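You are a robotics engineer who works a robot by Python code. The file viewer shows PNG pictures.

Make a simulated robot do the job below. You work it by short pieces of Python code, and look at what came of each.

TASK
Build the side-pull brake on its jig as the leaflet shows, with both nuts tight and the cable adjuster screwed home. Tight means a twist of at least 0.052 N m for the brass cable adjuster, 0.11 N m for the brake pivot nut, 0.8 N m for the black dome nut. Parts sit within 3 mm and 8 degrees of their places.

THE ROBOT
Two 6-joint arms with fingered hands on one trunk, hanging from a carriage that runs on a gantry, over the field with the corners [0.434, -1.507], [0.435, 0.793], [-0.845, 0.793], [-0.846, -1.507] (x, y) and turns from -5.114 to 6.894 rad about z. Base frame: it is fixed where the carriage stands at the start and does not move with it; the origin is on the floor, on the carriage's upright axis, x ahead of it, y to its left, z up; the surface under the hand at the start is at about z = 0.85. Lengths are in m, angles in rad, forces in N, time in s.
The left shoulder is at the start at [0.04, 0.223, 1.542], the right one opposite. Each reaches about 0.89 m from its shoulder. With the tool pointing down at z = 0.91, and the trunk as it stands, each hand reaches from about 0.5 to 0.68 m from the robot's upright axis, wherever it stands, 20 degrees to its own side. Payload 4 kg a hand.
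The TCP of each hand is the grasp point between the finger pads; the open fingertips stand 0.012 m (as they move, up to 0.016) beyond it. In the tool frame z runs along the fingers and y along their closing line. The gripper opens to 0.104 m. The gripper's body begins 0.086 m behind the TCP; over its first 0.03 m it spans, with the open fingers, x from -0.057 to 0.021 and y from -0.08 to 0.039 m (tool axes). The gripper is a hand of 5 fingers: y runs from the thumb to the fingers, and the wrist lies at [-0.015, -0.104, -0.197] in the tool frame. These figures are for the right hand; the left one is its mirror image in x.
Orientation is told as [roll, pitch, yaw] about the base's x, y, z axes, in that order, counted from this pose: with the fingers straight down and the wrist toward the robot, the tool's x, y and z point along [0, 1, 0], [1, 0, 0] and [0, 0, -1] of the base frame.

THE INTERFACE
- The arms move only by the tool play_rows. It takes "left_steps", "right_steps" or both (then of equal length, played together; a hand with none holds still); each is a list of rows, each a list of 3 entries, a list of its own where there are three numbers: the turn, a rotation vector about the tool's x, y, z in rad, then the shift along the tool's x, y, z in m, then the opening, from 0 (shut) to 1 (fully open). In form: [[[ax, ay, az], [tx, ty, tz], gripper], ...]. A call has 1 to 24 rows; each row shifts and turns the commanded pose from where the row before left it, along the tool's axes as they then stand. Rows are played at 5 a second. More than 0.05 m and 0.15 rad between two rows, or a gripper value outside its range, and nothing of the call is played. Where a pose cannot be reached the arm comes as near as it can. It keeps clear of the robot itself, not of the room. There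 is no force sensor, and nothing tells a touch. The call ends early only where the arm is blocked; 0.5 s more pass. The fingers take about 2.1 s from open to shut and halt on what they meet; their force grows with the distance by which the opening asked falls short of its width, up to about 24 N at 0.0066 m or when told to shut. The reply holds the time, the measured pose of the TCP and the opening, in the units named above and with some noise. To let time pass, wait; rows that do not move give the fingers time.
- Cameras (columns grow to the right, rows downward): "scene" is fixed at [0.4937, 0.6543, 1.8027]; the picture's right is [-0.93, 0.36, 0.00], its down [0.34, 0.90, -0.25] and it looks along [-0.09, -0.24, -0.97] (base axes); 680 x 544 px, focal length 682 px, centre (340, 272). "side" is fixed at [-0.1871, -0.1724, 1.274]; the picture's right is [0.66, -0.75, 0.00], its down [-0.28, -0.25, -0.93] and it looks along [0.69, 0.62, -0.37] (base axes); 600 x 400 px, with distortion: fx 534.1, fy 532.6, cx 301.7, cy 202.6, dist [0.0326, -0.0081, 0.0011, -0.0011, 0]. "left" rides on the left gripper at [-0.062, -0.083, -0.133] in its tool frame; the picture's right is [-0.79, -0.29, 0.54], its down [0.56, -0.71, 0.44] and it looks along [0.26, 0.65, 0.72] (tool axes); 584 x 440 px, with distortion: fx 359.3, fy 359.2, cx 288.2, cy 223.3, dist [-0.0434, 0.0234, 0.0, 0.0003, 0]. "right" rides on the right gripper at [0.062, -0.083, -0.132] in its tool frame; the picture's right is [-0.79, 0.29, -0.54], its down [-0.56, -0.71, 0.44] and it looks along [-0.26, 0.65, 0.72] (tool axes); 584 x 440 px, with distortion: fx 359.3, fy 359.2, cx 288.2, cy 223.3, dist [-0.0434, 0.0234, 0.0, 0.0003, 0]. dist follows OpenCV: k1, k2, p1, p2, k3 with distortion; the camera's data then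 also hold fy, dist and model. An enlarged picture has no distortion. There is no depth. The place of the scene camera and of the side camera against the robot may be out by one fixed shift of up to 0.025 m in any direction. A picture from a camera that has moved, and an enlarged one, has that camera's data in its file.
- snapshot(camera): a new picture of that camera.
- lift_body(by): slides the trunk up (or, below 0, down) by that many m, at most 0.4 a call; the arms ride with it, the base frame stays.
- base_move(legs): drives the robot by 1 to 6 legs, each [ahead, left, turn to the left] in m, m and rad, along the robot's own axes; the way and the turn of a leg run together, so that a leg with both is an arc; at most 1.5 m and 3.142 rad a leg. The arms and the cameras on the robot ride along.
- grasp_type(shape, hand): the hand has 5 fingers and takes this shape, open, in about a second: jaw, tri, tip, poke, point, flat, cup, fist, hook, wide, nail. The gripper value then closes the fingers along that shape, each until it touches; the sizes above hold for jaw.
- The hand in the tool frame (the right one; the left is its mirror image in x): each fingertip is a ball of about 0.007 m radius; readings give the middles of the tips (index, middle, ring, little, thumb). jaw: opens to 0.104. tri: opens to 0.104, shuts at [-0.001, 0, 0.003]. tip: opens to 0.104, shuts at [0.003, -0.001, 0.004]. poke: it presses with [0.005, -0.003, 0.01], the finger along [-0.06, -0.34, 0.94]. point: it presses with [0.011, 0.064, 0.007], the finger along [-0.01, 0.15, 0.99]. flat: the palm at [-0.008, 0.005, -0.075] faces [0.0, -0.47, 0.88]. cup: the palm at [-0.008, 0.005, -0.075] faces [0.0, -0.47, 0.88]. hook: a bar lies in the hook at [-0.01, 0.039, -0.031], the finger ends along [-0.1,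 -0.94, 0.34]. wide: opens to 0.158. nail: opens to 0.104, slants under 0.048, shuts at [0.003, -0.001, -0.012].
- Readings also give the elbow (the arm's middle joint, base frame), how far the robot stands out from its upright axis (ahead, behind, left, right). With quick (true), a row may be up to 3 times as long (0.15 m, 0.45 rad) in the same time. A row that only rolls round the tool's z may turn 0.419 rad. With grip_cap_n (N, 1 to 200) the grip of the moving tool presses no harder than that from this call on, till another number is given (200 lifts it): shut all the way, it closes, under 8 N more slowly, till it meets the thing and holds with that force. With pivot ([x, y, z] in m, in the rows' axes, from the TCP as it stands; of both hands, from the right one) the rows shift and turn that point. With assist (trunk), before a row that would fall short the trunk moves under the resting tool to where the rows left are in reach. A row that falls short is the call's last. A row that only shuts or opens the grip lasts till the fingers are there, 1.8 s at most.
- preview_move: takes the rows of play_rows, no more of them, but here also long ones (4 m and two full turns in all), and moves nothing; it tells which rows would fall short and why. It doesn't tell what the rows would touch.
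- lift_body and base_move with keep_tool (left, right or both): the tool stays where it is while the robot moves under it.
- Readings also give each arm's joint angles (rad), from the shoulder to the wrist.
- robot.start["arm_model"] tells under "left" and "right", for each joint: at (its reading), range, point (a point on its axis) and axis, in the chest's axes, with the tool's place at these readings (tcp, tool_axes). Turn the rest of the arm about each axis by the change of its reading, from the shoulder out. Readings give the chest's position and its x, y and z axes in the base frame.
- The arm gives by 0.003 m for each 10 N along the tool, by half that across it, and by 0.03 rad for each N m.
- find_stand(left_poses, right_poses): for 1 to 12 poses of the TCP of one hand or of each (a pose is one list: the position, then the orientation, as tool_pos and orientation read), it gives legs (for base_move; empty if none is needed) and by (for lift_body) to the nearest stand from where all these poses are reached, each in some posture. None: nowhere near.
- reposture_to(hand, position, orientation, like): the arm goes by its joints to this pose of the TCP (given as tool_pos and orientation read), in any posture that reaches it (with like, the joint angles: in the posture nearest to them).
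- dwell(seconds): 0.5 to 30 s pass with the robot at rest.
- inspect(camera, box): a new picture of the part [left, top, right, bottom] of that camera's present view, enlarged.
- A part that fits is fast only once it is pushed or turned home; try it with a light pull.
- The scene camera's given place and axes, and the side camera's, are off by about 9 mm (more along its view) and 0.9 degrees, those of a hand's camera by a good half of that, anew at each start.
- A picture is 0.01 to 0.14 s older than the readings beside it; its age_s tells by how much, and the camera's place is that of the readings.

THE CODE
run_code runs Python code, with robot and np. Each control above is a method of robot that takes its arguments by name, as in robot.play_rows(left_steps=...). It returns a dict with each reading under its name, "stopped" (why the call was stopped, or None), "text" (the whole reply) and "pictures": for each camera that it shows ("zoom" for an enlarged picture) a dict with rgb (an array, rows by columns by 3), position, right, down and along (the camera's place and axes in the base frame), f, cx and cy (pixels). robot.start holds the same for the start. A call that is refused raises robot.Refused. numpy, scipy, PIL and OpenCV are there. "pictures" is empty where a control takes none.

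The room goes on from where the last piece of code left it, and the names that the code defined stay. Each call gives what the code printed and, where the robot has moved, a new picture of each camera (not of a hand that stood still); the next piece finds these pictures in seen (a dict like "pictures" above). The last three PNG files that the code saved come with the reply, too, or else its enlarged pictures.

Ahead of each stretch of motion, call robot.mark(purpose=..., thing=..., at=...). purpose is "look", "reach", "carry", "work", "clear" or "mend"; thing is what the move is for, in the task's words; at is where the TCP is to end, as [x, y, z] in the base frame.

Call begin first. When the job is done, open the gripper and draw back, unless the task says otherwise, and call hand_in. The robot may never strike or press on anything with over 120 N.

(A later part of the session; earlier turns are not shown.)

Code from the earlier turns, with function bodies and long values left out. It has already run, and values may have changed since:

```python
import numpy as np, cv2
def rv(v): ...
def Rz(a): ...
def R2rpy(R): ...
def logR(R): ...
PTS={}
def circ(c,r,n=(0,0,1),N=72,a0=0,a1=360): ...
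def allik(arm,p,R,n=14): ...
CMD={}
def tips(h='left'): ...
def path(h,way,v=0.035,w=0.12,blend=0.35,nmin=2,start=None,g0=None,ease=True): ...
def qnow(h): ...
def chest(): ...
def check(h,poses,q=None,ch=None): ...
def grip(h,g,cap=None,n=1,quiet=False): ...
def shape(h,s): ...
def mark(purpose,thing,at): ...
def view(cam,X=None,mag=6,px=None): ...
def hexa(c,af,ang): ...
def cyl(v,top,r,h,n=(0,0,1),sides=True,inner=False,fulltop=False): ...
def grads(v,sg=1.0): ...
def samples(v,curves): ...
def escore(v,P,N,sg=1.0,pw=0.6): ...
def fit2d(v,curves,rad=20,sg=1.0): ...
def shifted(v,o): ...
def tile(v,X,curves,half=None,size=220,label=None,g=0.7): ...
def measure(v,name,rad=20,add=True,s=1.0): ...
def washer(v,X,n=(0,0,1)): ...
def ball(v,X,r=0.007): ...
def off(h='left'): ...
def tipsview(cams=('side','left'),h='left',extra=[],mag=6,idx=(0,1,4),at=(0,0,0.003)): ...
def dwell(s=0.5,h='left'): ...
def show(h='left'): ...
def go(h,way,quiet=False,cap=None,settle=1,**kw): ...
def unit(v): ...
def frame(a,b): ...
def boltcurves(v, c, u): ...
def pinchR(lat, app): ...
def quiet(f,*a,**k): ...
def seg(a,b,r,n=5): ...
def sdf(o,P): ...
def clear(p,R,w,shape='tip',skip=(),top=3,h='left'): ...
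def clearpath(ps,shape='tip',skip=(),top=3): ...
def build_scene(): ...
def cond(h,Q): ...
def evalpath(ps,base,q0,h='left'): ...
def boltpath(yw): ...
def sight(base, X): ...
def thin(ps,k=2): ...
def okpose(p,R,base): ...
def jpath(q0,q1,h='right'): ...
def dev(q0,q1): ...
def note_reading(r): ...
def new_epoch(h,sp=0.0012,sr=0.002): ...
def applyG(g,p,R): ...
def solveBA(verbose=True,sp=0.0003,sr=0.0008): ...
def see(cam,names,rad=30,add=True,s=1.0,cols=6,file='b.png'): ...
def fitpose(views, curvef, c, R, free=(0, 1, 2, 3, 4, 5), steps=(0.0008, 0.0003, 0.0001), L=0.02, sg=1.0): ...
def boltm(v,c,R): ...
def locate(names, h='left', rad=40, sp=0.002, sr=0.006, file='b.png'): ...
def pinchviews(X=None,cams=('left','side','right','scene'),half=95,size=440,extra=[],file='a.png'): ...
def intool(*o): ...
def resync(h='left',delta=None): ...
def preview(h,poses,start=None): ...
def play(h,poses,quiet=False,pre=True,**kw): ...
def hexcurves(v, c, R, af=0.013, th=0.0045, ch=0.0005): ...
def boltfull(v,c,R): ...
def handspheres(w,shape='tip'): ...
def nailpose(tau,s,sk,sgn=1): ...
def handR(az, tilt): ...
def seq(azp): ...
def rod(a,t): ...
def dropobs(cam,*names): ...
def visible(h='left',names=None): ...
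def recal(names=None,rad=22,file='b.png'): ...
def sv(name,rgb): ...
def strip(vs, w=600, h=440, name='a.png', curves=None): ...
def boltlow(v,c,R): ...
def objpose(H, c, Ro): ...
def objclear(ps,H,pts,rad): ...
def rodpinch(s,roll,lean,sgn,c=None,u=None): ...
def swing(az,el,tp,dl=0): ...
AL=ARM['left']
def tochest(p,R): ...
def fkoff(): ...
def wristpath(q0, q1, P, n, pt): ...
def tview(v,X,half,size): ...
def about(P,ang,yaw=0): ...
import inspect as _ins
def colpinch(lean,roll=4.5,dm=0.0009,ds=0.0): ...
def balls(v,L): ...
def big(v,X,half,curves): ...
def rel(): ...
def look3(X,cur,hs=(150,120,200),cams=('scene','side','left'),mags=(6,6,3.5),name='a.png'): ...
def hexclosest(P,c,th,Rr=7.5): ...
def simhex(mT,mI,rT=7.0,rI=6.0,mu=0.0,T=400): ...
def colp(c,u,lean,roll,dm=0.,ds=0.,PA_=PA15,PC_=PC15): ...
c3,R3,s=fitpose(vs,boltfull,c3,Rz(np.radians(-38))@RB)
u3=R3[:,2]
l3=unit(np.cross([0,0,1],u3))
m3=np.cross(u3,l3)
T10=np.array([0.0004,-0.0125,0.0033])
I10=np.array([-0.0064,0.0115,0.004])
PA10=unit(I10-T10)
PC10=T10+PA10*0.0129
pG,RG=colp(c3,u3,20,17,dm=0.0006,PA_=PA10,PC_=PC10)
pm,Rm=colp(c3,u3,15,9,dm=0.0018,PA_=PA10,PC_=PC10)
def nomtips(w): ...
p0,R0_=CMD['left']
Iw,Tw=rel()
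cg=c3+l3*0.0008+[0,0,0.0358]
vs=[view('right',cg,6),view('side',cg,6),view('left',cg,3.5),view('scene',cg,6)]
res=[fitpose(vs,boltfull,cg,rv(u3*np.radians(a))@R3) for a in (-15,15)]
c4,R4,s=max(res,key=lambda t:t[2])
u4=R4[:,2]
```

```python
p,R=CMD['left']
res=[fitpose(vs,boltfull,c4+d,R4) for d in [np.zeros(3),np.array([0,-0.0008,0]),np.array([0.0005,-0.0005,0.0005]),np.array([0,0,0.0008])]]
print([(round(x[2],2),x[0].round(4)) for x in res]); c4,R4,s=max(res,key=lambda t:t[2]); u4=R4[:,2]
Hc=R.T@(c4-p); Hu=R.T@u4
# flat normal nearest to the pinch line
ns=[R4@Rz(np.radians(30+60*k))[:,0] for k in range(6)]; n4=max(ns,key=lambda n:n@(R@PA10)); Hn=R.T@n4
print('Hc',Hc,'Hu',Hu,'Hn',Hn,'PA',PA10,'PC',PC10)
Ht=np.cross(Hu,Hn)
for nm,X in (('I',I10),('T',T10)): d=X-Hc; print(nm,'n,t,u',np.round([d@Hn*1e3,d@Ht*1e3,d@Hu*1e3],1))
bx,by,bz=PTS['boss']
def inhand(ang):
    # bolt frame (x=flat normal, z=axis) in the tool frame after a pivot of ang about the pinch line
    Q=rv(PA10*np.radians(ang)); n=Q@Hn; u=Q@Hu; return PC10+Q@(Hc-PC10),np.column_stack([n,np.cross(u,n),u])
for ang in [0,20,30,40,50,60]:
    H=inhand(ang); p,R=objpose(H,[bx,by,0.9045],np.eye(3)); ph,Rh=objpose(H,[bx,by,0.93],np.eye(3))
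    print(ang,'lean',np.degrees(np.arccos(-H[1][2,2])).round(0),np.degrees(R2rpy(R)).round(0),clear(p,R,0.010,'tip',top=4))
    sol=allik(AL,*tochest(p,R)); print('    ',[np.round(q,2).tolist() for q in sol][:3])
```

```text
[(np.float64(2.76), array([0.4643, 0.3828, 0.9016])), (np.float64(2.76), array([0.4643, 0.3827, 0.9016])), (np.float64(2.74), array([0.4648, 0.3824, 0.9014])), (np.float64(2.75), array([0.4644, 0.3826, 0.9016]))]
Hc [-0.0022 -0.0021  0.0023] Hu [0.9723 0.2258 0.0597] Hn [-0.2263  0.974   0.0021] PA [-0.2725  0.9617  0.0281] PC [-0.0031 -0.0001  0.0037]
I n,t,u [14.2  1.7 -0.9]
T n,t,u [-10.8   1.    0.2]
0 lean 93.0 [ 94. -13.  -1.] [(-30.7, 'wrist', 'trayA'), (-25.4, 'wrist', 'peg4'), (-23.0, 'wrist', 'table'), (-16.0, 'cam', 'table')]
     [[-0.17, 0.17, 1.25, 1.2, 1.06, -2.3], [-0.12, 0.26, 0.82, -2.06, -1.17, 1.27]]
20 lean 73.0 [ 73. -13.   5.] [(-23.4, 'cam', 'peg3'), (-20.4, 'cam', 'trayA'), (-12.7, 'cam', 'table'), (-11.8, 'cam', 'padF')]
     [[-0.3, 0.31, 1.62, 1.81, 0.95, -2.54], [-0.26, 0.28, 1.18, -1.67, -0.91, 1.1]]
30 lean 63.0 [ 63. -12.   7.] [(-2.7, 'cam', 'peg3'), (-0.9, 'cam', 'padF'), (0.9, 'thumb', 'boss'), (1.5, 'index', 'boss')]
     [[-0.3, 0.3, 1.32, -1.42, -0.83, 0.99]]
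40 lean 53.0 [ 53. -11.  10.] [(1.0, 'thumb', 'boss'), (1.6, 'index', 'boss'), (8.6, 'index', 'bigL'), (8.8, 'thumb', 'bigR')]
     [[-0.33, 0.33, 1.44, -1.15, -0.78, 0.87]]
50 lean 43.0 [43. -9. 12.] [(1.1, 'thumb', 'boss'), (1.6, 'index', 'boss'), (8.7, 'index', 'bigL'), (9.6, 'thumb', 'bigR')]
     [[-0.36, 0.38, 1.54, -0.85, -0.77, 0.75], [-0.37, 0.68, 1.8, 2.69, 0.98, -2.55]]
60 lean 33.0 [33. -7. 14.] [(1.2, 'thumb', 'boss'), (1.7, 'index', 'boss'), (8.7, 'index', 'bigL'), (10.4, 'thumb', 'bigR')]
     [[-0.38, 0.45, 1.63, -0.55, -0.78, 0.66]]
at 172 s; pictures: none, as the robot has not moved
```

```python
def leanR(lean,az=0.):
    a=np.array([np.cos(np.radians(az)),np.sin(np.radians(az)),0]); uh_=np.cross([0,0,1],a)
    app=-uh_*np.sin(np.radians(lean))+np.array([0,0,-np.cos(np.radians(lean))])
    return frame(a,app)@frame(Hn,np.array([0,0,1.])).T
Rp=leanR(24); print('u',Rp@Hu,np.degrees(np.arcsin((Rp@Hu)[2])))
def atc(c,R): return np.array(c)-R@Hc
xP=0.392
cA=[xP,0.385,0.9065]; pitch=np.radians(np.degrees(np.arcsin((Rp@Hu)[2]))+45)
zE=0.884+0.003/np.cos(pitch)-0.022*np.tan(pitch); cE=[xP,0.385,zE]; print('end',cE,np.degrees(pitch))
print(clear(atc(cE,Rp),Rp,0.010,'tip',top=5))
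p0,R0_=CMD['left']; Rmid=R0_@rv(logR(R0_.T@Rp)*0.5)
way=[(atc([0.43,0.384,0.912],Rmid),Rmid,0.0),(atc(cA,Rp),Rp,0.0)]
ps=path('left',way,v=0.015,w=0.10); print(len(ps),clearpath(ps,'tip',top=3))
H0=inhand(0); pts=np.array([[0,0,s] for s in np.linspace(-0.025,0.0315,12)])
print(objclear(ps,H0,pts,0.003))
q=check('left',ps+[(atc(cE,Rp),Rp,0.0)]); print(q[0][[0,len(ps)//2,-1]],q[1])
```

```text
u [-0.      0.8876 -0.4606] -27.42354311051341
end [0.392, 0.385, np.float64(0.8801780514084192)] 17.57645688948659
[(3.5, 'ring', 'bigR'), (6.5, 'little', 'bigR'), (9.7, 'little', 'boss'), (10.0, 'index', 'deck'), (10.6, 'thumb', 'deck')]
11 [(21.4, 'index', 'tubeT', 4), (21.8, 'thumb', 'deck', 10), (22.6, 'thumb', 'tubeT', 2)]
[(0.005, 'deck', 10), (0.01, 'railR', 10), (0.0186, 'bigR', 9), (0.0248, 'tubeT', 0)]
[[ 0.2245  0.7147  0.9856  1.6662 -1.3296 -1.1252]
 [-0.2282  0.8757  1.5095  1.6222 -0.8043 -0.4767]
 [-0.4263  0.8009  1.6697  1.0817 -0.5853  0.2147]] 0.6612658520659567
at 172 s; pictures: none, as the robot has not moved
```

```python
Hs=handspheres(0.010,'tip')
for ang in [30,45,55]:
    c,Rb=inhand(ang); P=np.array([c+Rb[:,2]*s for s in np.linspace(0.008,0.0345,10)])
    print(ang,{k:round(1e3*min(np.linalg.norm(P-np.array(s)[:3],axis=1).min()-s[3]-0.003 for s in Hs[k]),1) for k in ['index','thumb','middle','ring']})
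mark('carry','centre bolt',atc(cE,Rp))
r=go('left',way+[(atc([xP,0.385,0.899],Rp),Rp,0.0)],v=0.015,w=0.10,settle=0,quiet=True)
r=go('left',[(atc(cE,Rp),Rp,0.0)],v=0.003,settle=2)
rel()
p,R=CMD['left']; H=inhand(45); cg=p+R@H[0]; Rg=R@H[1]@Rz(np.radians(30))
vs=[view('right',cg,6),view('side',cg,6),view('left',cg,3.5),view('scene',cg,6)]
sv('a.png',np.hstack([tile(v,cg,boltfull(v,cg,Rg),half=hf,size=470) for v,hf in zip(vs,[190,190,220,190])]))
```

```text
30 {'index': np.float64(7.0), 'thumb': np.float64(2.3), 'middle': np.float64(24.3), 'ring': np.float64(27.9)}
45 {'index': np.float64(7.0), 'thumb': np.float64(2.2), 'middle': np.float64(15.5), 'ring': np.float64(21.4)}
55 {'index': np.float64(7.0), 'thumb': np.float64(2.1), 'middle': np.float64(10.2), 'ring': np.float64(18.9)}
left79 t 177.4 cmd [0.3935 0.3883 0.8812] rpy [-22.9   4.6  11.9] w 0.0092 | read-cmd [1.2 0.2 2.3] fk-cmd [ 1.4 -1.7  2.5] rot [11. -7. -3.] 
tips [-0.0063  0.0084  0.0042] [ 0.0003 -0.0135  0.0022] dist 0.023
at 177 s; pictures: scene, left, side, a.png
```

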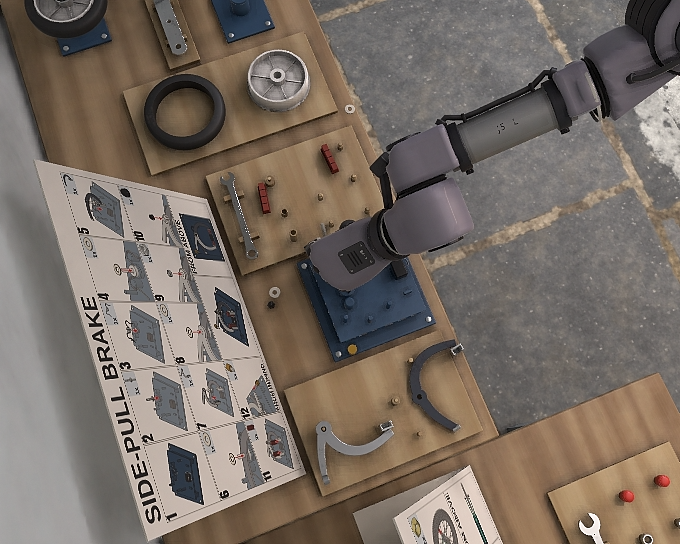

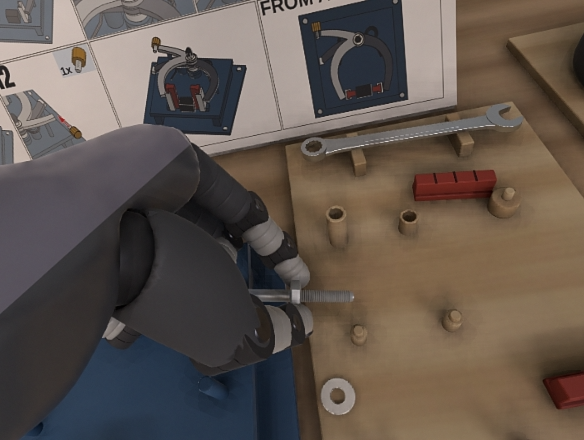

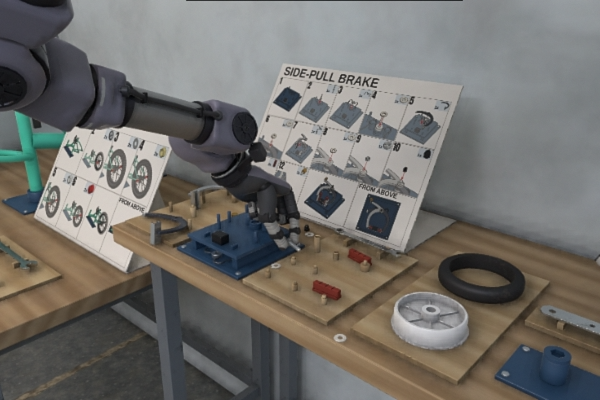

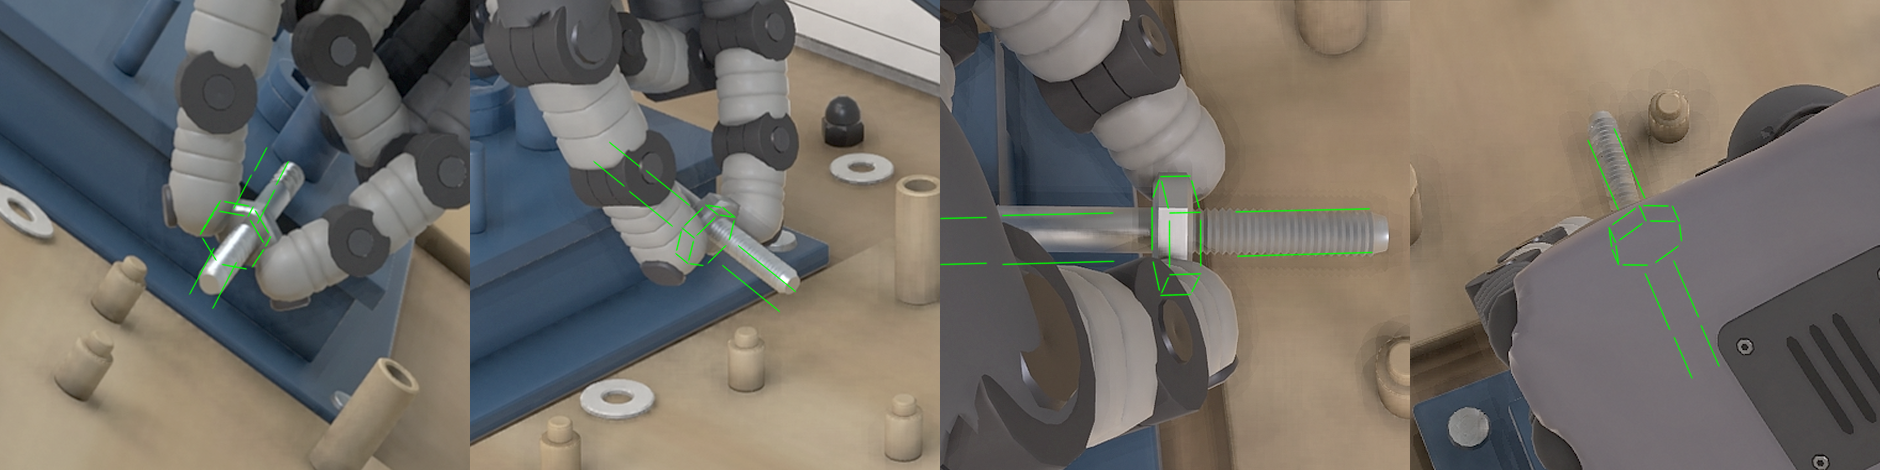

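```python
p0,R0_=CMD['left']; Rq=leanR(14)
way=[(p0+[0,-0.001,0.02],R0_,0.0),(atc([0.392,0.392,0.925],Rq),Rq,0.0)]
mark('carry','centre bolt',way[-1][0])
r=go('left',way,v=0.012,w=0.08,settle=3)
rel()
p,R=CMD['left']; H=inhand(40); cg=p+R@H[0]; Rg=R@H[1]@Rz(np.radians(30))
vs=[view('right',cg,6),view('side',cg,6),view('left',cg,3.5),view('scene',cg,6)]
res=[]
for ang in (36,40,44):
    H=inhand(ang); res.append(fitpose(vs,boltfull,p+R@H[0]+[0.001,0,0],R@H[1]@Rz(np.radians(30))))
print([(round(x[2],2),x[0].round(4),x[1][:,2].round(3)) for x in res]); c4,R4,s=max(res,key=lambda t:t[2])
sv('a.png',np.hstack([tile(v,c4,boltfull(v,c4,R4),half=hf,size=470) for v,hf in zip(vs,[170,170,250,170])]))
```

```text
left80 t 179.3 cmd [0.3935 0.3951 0.9266] rpy [-14.    3.1  12.6] w 0.0074 | read-cmd [-0.1 -1.3 -0.2] fk-cmd [-0.4 -2.3  0.2] rot [-6. -0. -2.] 
tips [-0.0063  0.0084  0.0042] [-0.0006 -0.0128  0.0027] dist 0.022
[(np.float64(2.17), array([0.3924, 0.3951, 0.9252]), array([0.032, 0.998, 0.045])), (np.float64(2.16), array([0.3923, 0.3949, 0.9252]), array([0.032, 0.998, 0.048])), (np.float64(1.77), array([0.3922, 0.3911, 0.9291]), array([0.034, 0.983, 0.179]))]
at 179 s; pictures: scene, left, side, a.png
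```

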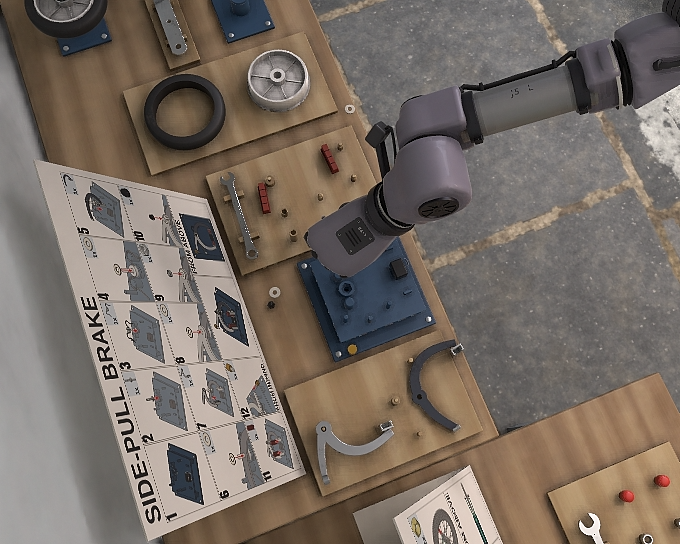

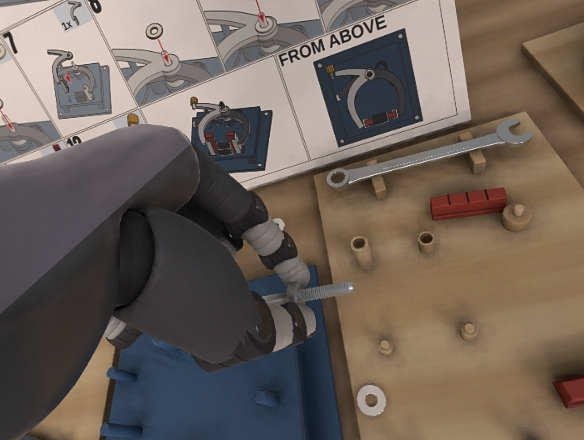

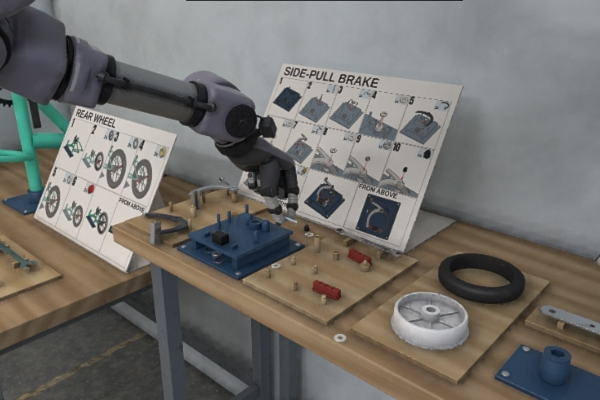

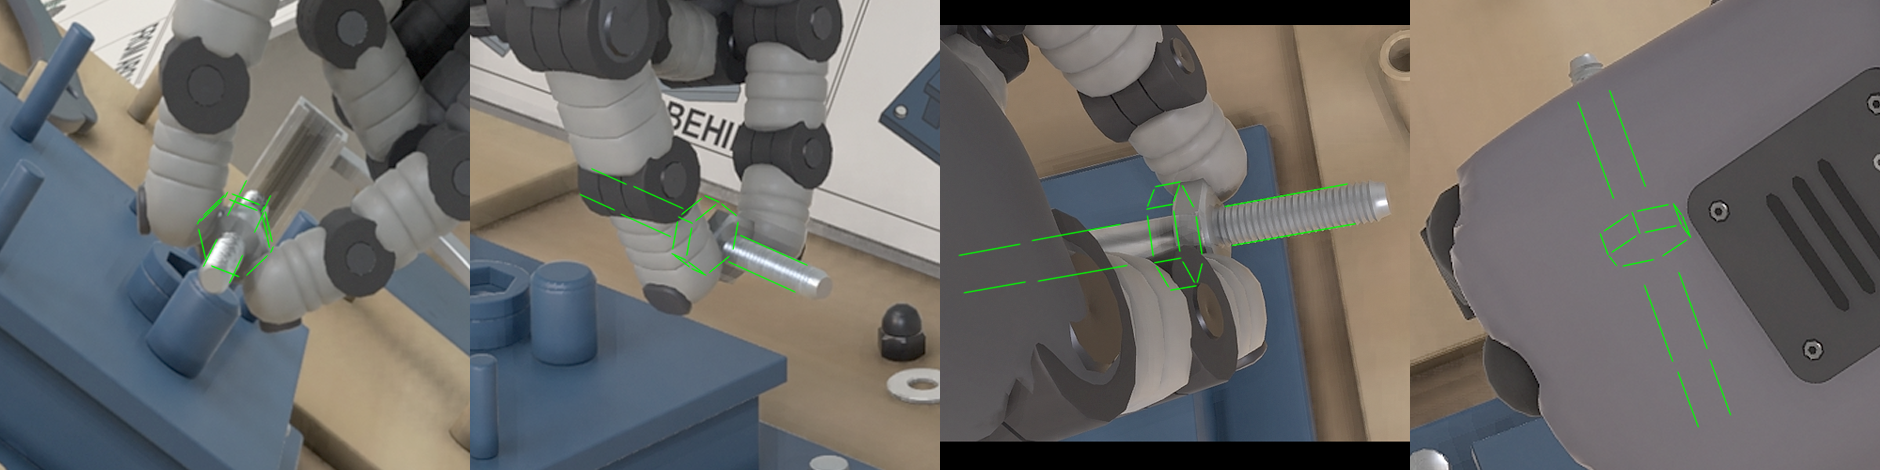

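```python
res=[]
u0=np.array([0.032,0.998,0.046]); l0=unit(np.cross([0,0,1],u0))
for roll in (10,30,50):
  for dy in (-0.0025,-0.004):
    a=rv(u0*np.radians(roll))@l0
    res.append(fitpose(vs[:3],boltfull,c4+u0*dy,np.column_stack([a,np.cross(u0,a),u0])))
for x in res:
    uu=x[1][:,2]; ll=unit(np.cross([0,0,1],uu)); print(round(x[2],2),x[0].round(4),uu.round(3),np.degrees(np.arctan2(x[1][:,0]@np.cross(uu,ll),x[1][:,0]@ll)).round(0))
c4,R4,s=max(res,key=lambda t:t[2])
Iw,Tw=rel()
u4=R4[:,2]; l4=unit(np.cross([0,0,1],u4)); m4=np.cross(u4,l4)
for nm,X in (('I',Iw),('T',Tw)):
    d=X-c4; print(nm,'l,m,u',np.round([d@l4*1e3,d@m4*1e3,d@u4*1e3],1))
sv('a.png',np.hstack([big(v,c4,hf,boltfull(v,c4,R4)+balls(v,[(Iw,0.007),(Tw,0.008)])) for v,hf in zip(vs,[100,100,150])]))
sv('b.png',np.hstack([big(v,c4,hf,[]) for v,hf in zip(vs,[100,100,150])]))
```

```text
2.12 [0.3923 0.3949 0.9253] [0.032 0.998 0.048] 8.0
2.04 [0.3921 0.3916 0.9254] [0.03  0.998 0.057] 9.0
2.11 [0.3923 0.3949 0.9252] [0.032 0.998 0.045] 29.0
2.01 [0.3922 0.3916 0.9253] [0.032 0.998 0.05 ] 32.0
2.1 [0.3924 0.395  0.9252] [0.032 0.998 0.046] 51.0
2.02 [0.3921 0.3915 0.9254] [0.031 0.998 0.055] 53.0
tips [-0.0063  0.0084  0.0042] [-0.0006 -0.0128  0.0027] dist 0.022
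I l,m,u [-10.9  -1.4  -4.6]
T l,m,u [11.1 -0.2 -4.2]
at 179 s; pictures: a.png, b.png
```

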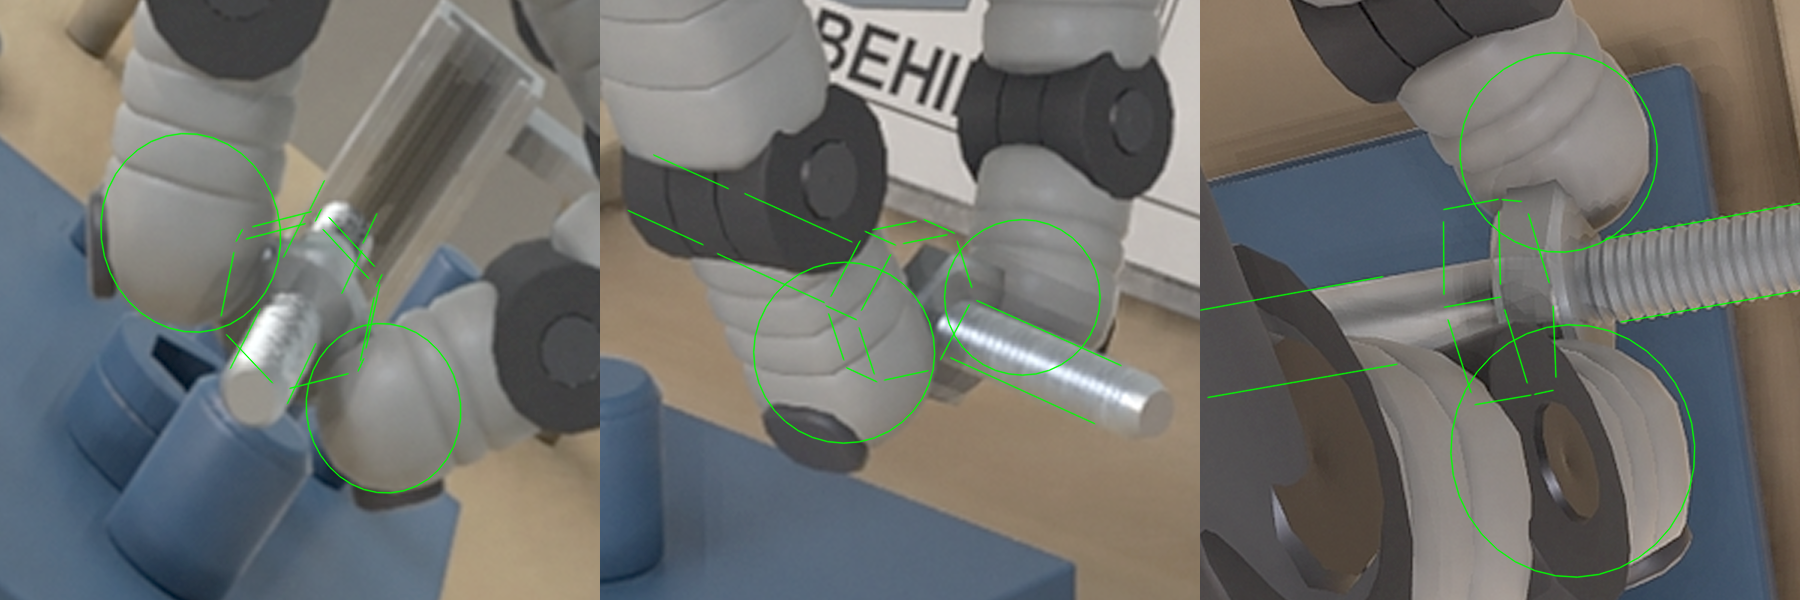

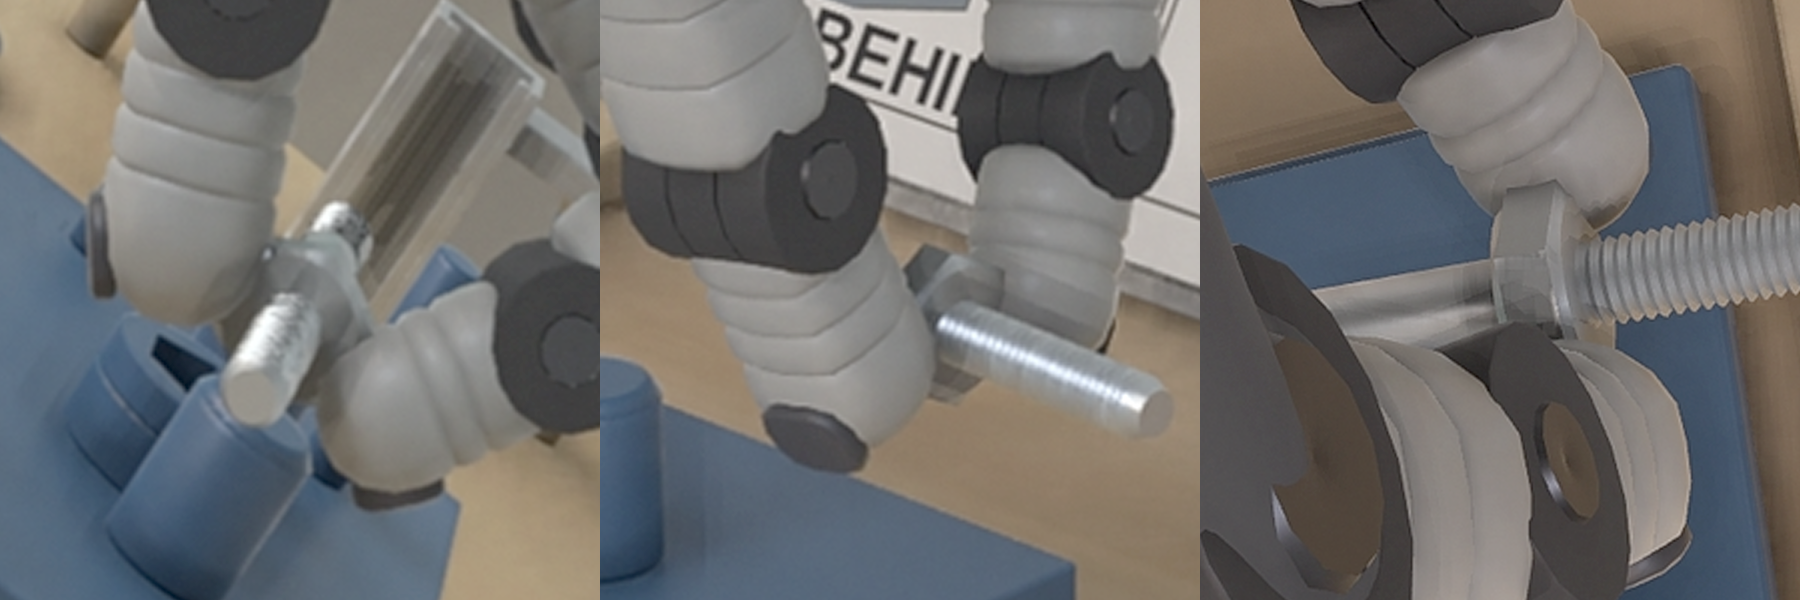

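```python
p,R=CMD['left']; c4=np.array([0.3922,0.3916,0.9253]); u4=unit(np.array([0.031,0.998,0.052]))
Hc=R.T@(c4-p); Hu=R.T@u4; Hn=unit(Hn-Hu*(Hn@Hu)); print(Hc,Hu,Hn)
Ri=leanR(-45); ui=Ri@Hu; print(ui,np.degrees(np.arccos(ui[2])))
tipA=np.array([bx+0.004,by-0.006,0.8998]); cA=tipA+ui*0.0278; print(cA)
p0,R0_=CMD['left']; Rm=leanR(-18)
cO=np.array([bx+0.004,by-0.0195,0.9262])
way=[(atc([0.396,0.435,0.941],Rm),Rm,0.0),(atc(cA+[0,0.001,0.012],Ri),Ri,0.0),(atc(cA,Ri),Ri,0.0)]
ps=path('left',way,v=0.015,w=0.10); print(len(ps),clearpath(ps,'tip',top=3))
Hb=(Hc,np.column_stack([Hn,np.cross(Hu,Hn),Hu]))
print(objclear(ps,Hb,pts,0.003))
print(clear(atc(cO,Ri),Ri,0.010,'tip'))
q=check('left',ps+[(atc(cO,Ri),Ri,0.0)]); print(q[0][[0,len(ps)//2,-2,-1]],q[1])
mark('carry','centre bolt',atc(cA,Ri))
r=go('left',way,v=0.015,w=0.10,settle=2)
rel()
p,R=CMD['left']; cg=p+R@Hb[0]; Rg=R@Hb[1]@Rz(np.radians(30))
X=cg-[0,0,0.012]
vs=[view('right',X,6),view('side',X,6),view('left',X,3.5),view('scene',X,6)]
def bosscur(v): return [circ(np.array([bx+0.004,by-0.0215,0.9025]),0.0065)] if True else []
sv('a.png',np.hstack([tile(v,X,boltfull(v,cg,Rg),half=hf,size=470) for v,hf in zip(vs,[170,170,220,170])]))
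```

```text
[-0.0027 -0.002   0.0021] [ 0.9239  0.2472 -0.2919] [-0.2551  0.9669  0.0112]
[0.     0.4699 0.8827] 28.030281724004244
[0.3987 0.4695 0.9243]
14 [(14.6, 'index', 'bigL', 13), (14.8, 'thumb', 'bigL', 13), (19.6, 'index', 'boss', 13)]
[(0.0043, 'boss', 13), (0.0065, 'bigR', 13), (0.0142, 'bigL', 13), (0.0153, 'deck', 13)]
[(14.8, 'thumb', 'bigR'), (15.9, 'index', 'bigR'), (23.4, 'thumb', 'boss')]
[[-0.5516  0.8776  1.8674  0.6042 -0.6042  0.6257]
 [-0.4632  0.5857  1.8468 -0.2455 -0.8446  0.6386]
 [-0.3827  0.4213  1.5889 -0.849  -0.7636  0.7528]
 [-0.3826  0.3505  1.6303 -0.8857 -0.7883  0.7051]] 0.6003192380116905
left81 t 182.6 cmd [0.3999 0.4701 0.9281] rpy [ 43.9 -11.1  10.1] w 0.0074 | read-cmd [-0.8  0.7 -0.4] fk-cmd [ 0.7 -1.4 -0.2] rot [-0. -4. -0.] 
tips [-0.0063  0.0084  0.0042] [ 0.0005 -0.0129  0.0032] dist 0.0224
at 183 s; pictures: scene, left, side, a.png
```

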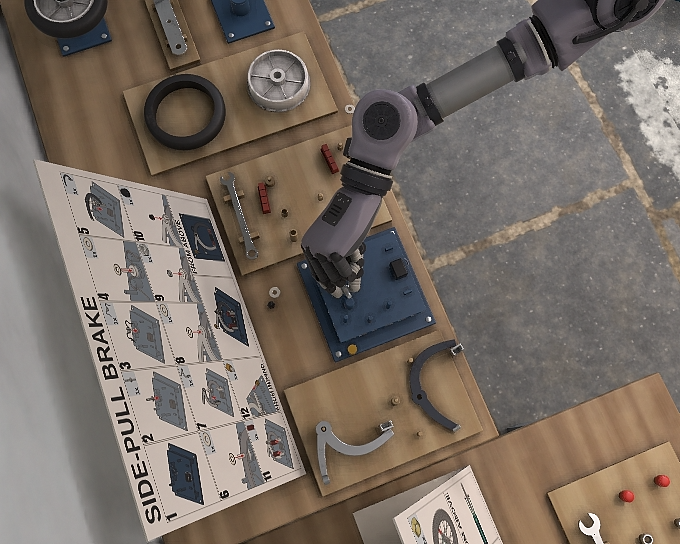

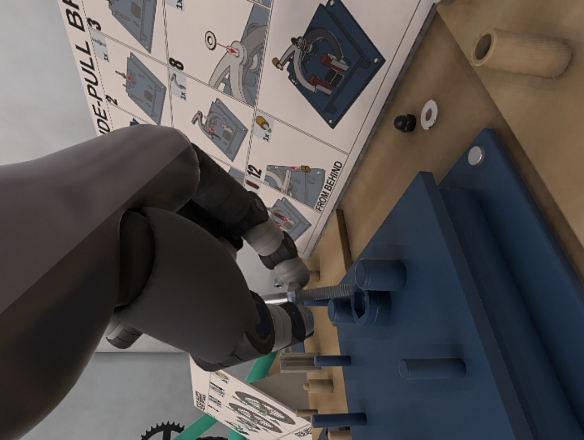

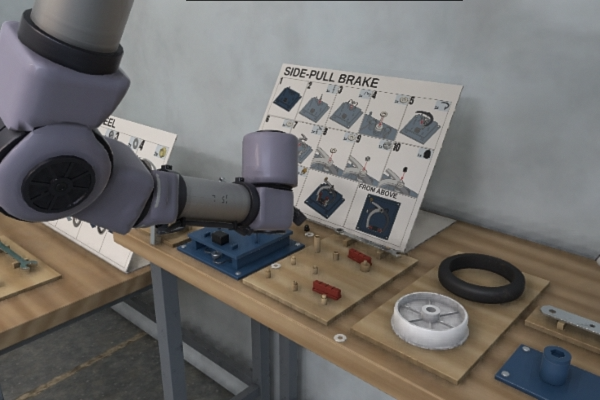

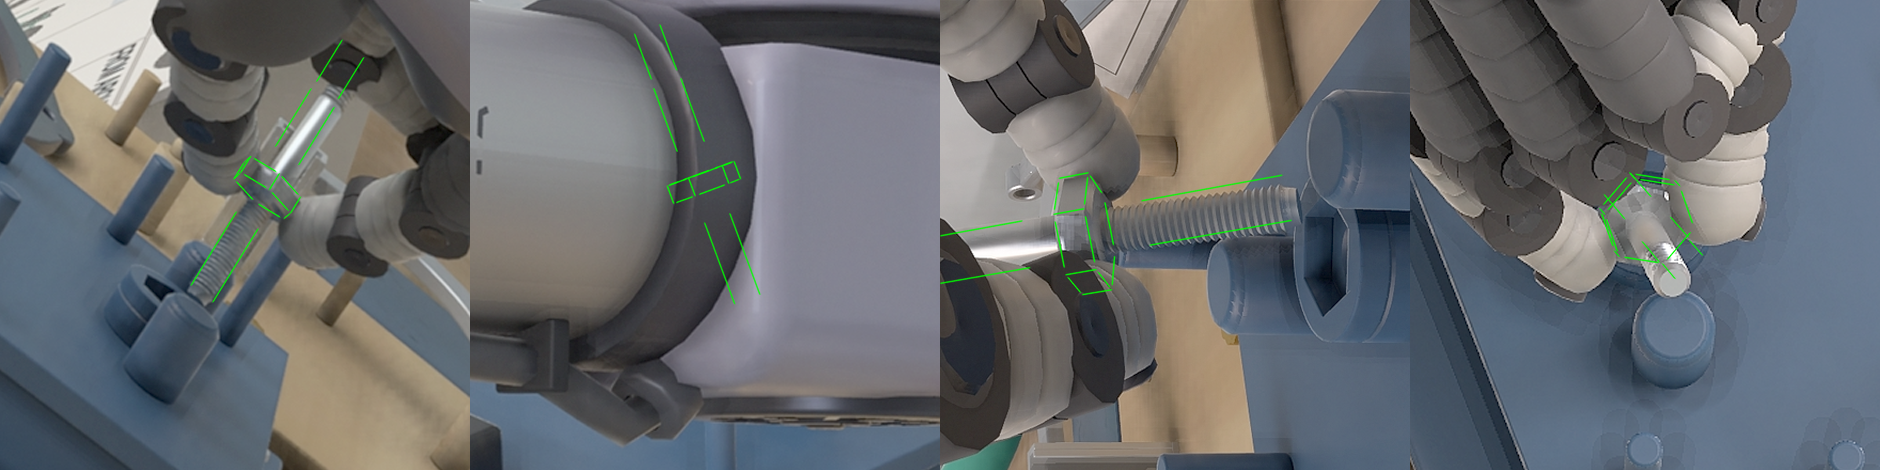

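```python
def fitb(vs,c,R,spread=0.0006):
    res=[fitpose(vs,boltfull,c+d,R) for d in [np.zeros(3),np.array([spread,0,0]),np.array([-spread,0,0]),np.array([0,spread,0]),np.array([0,-spread,0])]]
    return max(res,key=lambda t:t[2])
V=[vs[0],vs[2],vs[3]]
c5,R5,s=fitb(V,cg,rv(np.array([1,0,0])*np.radians(3))@Rg); u5=R5[:,2]
print(c5,u5,'tip',c5-u5*0.0278,'tilt',np.degrees(np.arccos(u5[2])))
def jigcur(v): return [circ(np.array([bx+0.004,by-0.0215,0.9025]),0.0058),circ(np.array([bx+0.004,by+0.0215,0.9025]),0.0058)]+[np.array([[bx+0.0079*np.sin(k*np.pi/3),by+0.0079*np.cos(k*np.pi/3),bz] for k in range(7)])]
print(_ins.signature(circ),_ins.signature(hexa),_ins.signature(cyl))
sv('a.png',np.hstack([big(v,X,hf,boltfull(v,c5,R5)+jigcur(v)) for v,hf in zip(V,[150,250,150])]))
```

```text
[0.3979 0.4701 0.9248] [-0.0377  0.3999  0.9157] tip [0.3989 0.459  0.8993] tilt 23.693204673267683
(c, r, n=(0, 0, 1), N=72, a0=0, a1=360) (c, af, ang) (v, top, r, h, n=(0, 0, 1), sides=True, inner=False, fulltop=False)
at 183 s; pictures: a.png
```

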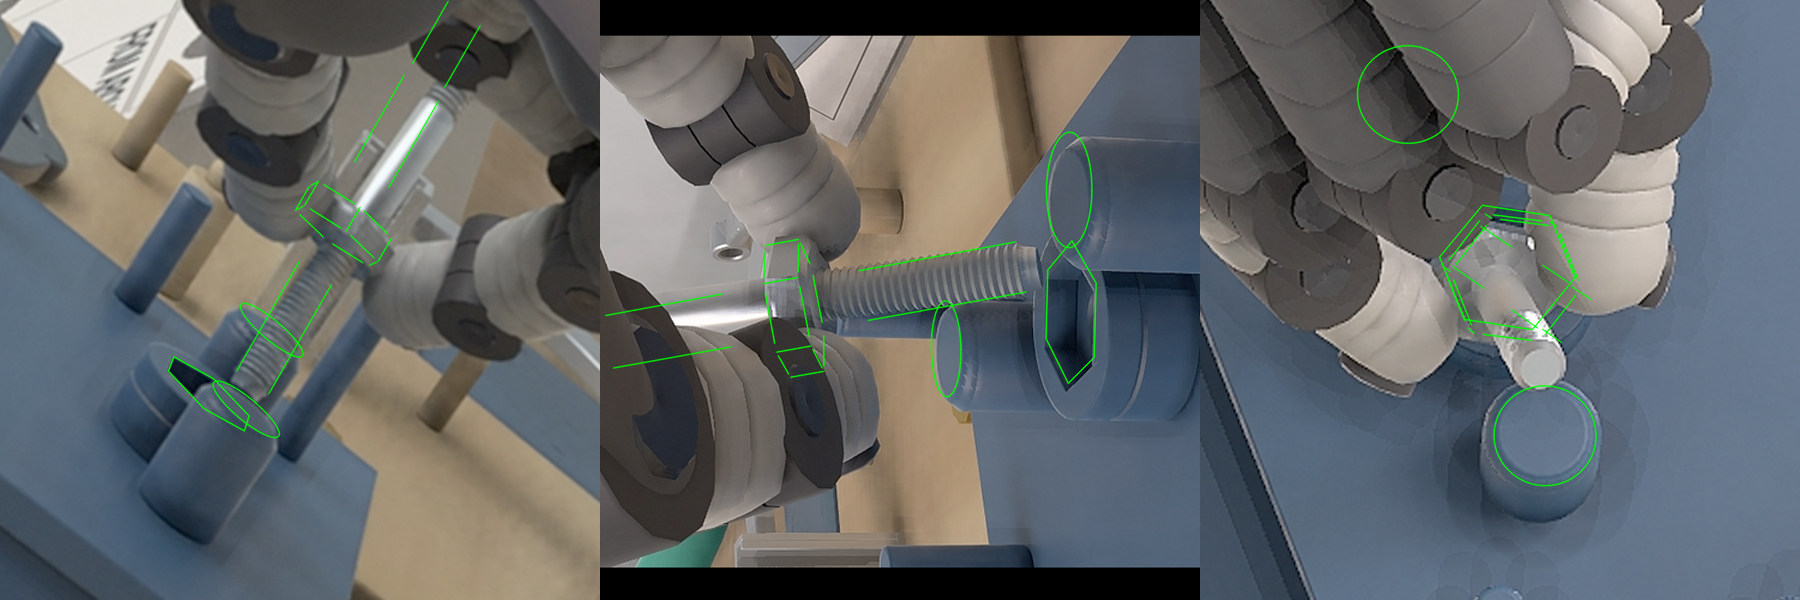

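```python
p0,R0_=CMD['left']; c5=np.array([0.3984,0.4701,0.9248])
def toc(y,z,x=0.3984): return p0+np.array([x,y,z])-c5
way=[(toc(0.462,0.9236),R0_,0.0),(toc(0.4555,0.9254),R0_,0.0),(toc(0.4509,0.9258),R0_,0.0),(toc(0.4435,0.9255),R0_,0.0)]
mark('work','centre bolt',way[-1][0])
r=go('left',way,v=0.003,settle=2)
p,R=CMD['left']; X=np.array([bx,by-0.008,0.915])
V1=[view('right',X,6),view('left',X,3.5),view('scene',X,6)]
sv('b.png',np.hstack([big(v,X,hf,[]) for v,hf in zip(V1,[150,250,150])]))
rel()
mark('carry','centre bolt',toc(by,0.928,bx))
r=go('left',[(toc(0.452,0.9265),R0_,0.0),(toc(by,0.928,bx),R0_,0.0)],v=0.004,settle=3)
rel()
X=np.array([bx,by,0.917])
V=[view('right',X,6),view('left',X,3.5),view('scene',X,6)]
V=strip(V,name='a.png')
```

```text
left82 t 185.3 cmd [0.3999 0.4435 0.9288] rpy [ 43.8 -10.9  10. ] w 0.0103 | read-cmd [ 0.4 -0.9 -0.2] fk-cmd [ 0.1 -1.6  1.1] rot [-2. -1. -3.] 
tips [-0.0058  0.011   0.0046] [ 0.0003 -0.0137  0.0019] dist 0.0256
left83 t 187.4 cmd [0.3963 0.4624 0.9313] rpy [ 43.7 -10.9  10.1] w 0.0101 | read-cmd [-1.1  0.3 -0.6] fk-cmd [-0.5 -1.8  0. ] rot [-4. -3. -2.] 
tips [-0.0058  0.011   0.0046] [ 0.0003 -0.0137  0.0019] dist 0.0256
at 187 s; pictures: scene, left, side, b.png, a.png
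```

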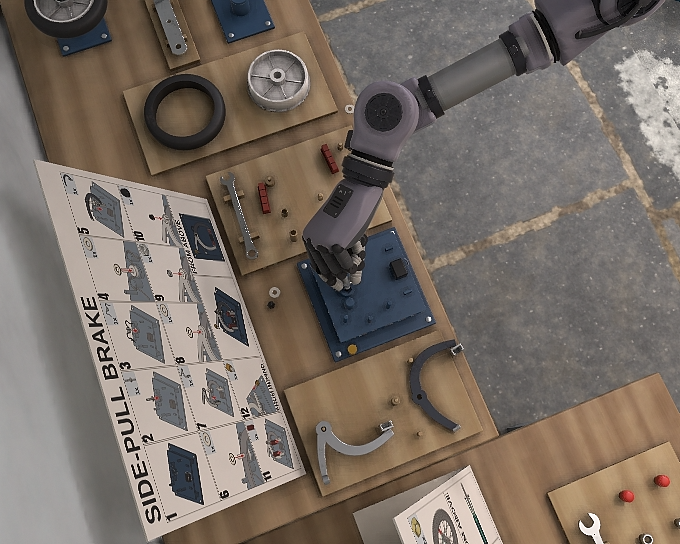

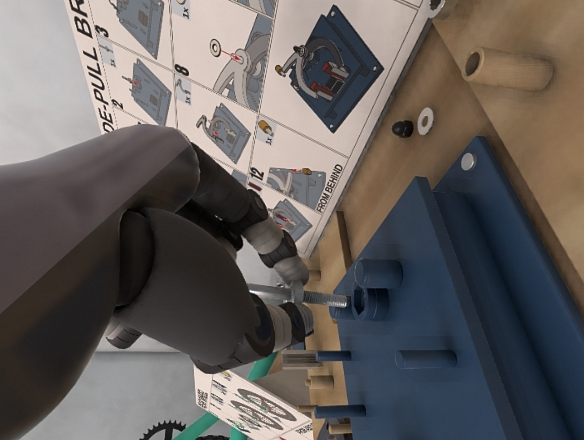

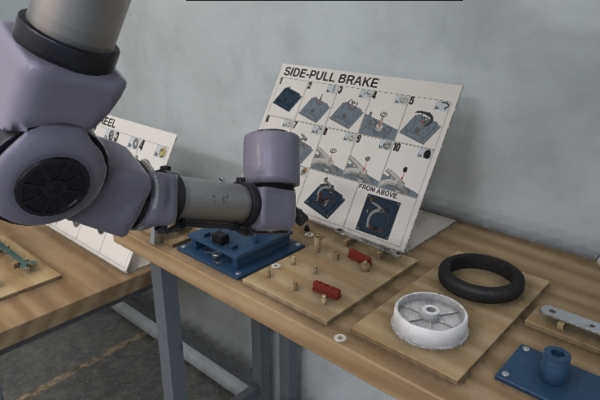

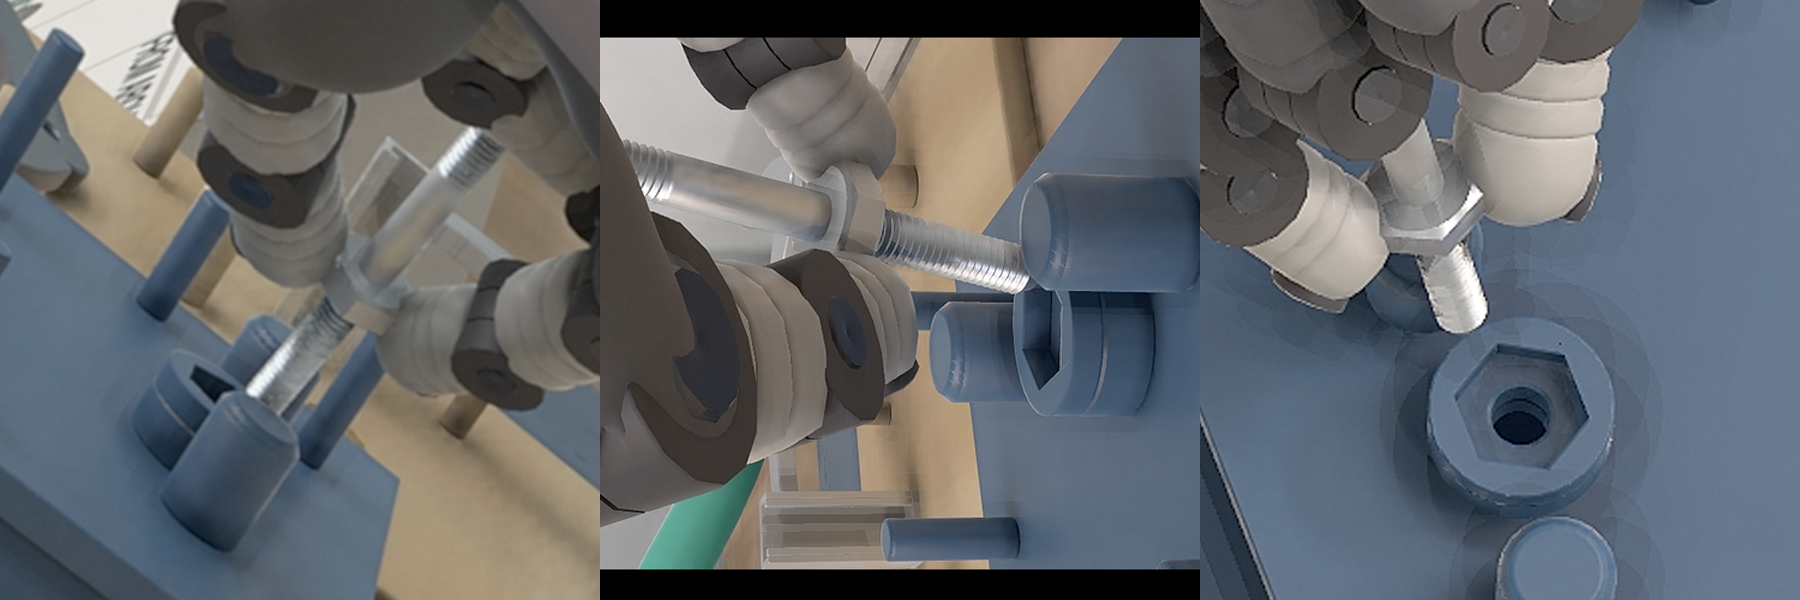

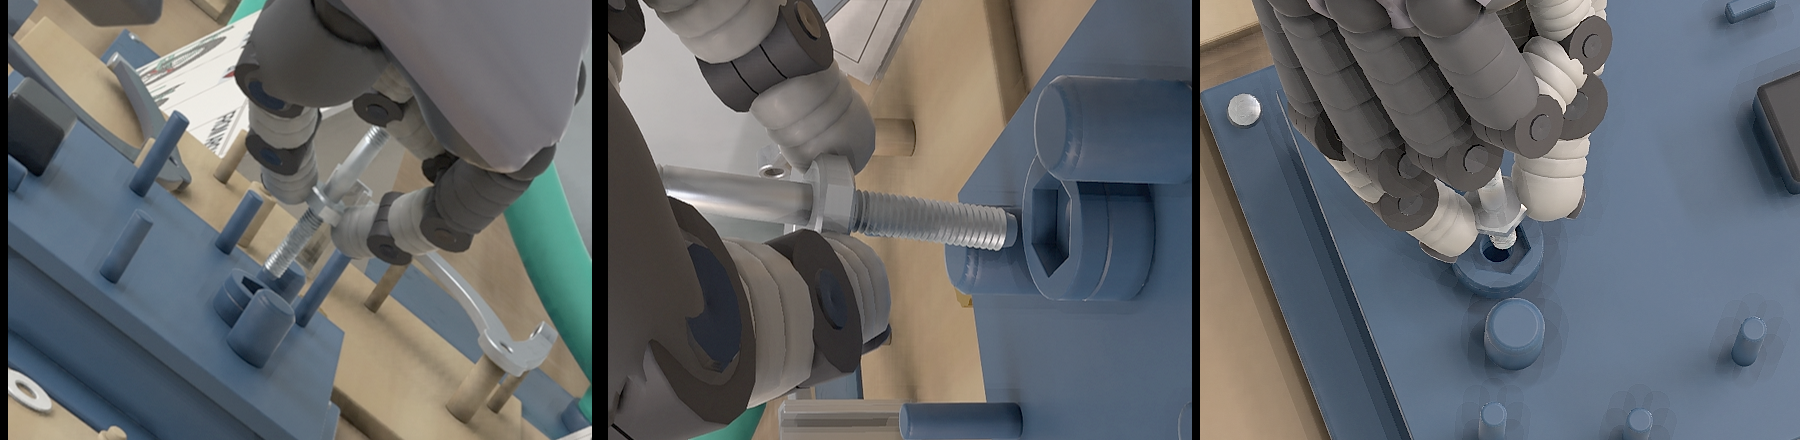

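```python
def hexsock(z=None): 
    z=bz if z is None else z
    return np.array([[bx+0.0079*np.sin(k*np.pi/3),by+0.0079*np.cos(k*np.pi/3),z] for k in range(7)])
def densify(P,n=8): return np.vstack([np.linspace(a,b,n,endpoint=False) for a,b in zip(P[:-1],P[1:])]+[P[-1:]])
def shanks(v,c,R):
    u=R[:,2]; return hexcurves(v,c,R)+cyl(v,c+u*0.021,0.003,0.015,u)[2:]+cyl(v,c-u*0.005,0.0029,0.020,u)[2:]
c6=np.array([bx,by-0.001,0.928]); R6=Rz(np.radians(30))
best=None
rng=np.random.default_rng(0)
for k in range(8):
    x=fitpose(V,shanks,c6+rng.normal(0,0.0008,3),rv(rng.normal(0,0.04,3))@R6)
    print(round(x[2],2),x[0].round(4),x[1][:,2].round(3),np.degrees(np.arctan2(x[1][1,0],x[1][0,0])).round(0))
    if best is None or x[2]>best[2]: best=x
c6,R6,s=best
X=np.array([bx,by,0.915])
sv('a.png',np.hstack([big(v,X,hf,shanks(v,c6,R6)+jigcur(v)) for v,hf in zip(V,[110,220,80])]))
```

```text
1.65 [0.3945 0.4624 0.9292] [-0.063 -0.051  0.997] 34.0
2.56 [0.3954 0.4619 0.924 ] [ 0.07  -0.087  0.994] 32.0
3.05 [0.3966 0.4689 0.9282] [0.106 0.198 0.974] 14.0
1.81 [0.3942 0.4628 0.9279] [-0.014 -0.076  0.997] 31.0
1.67 [0.3945 0.4621 0.928 ] [-0.061 -0.045  0.997] 34.0
1.81 [0.394  0.4626 0.9271] [-0.016 -0.079  0.997] 30.0
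1.63 [0.3944 0.4618 0.9292] [-0.065 -0.033  0.997] 34.0
2.47 [0.3958 0.4621 0.9274] [ 0.07  -0.079  0.994] 36.0
at 187 s; pictures: a.png
```

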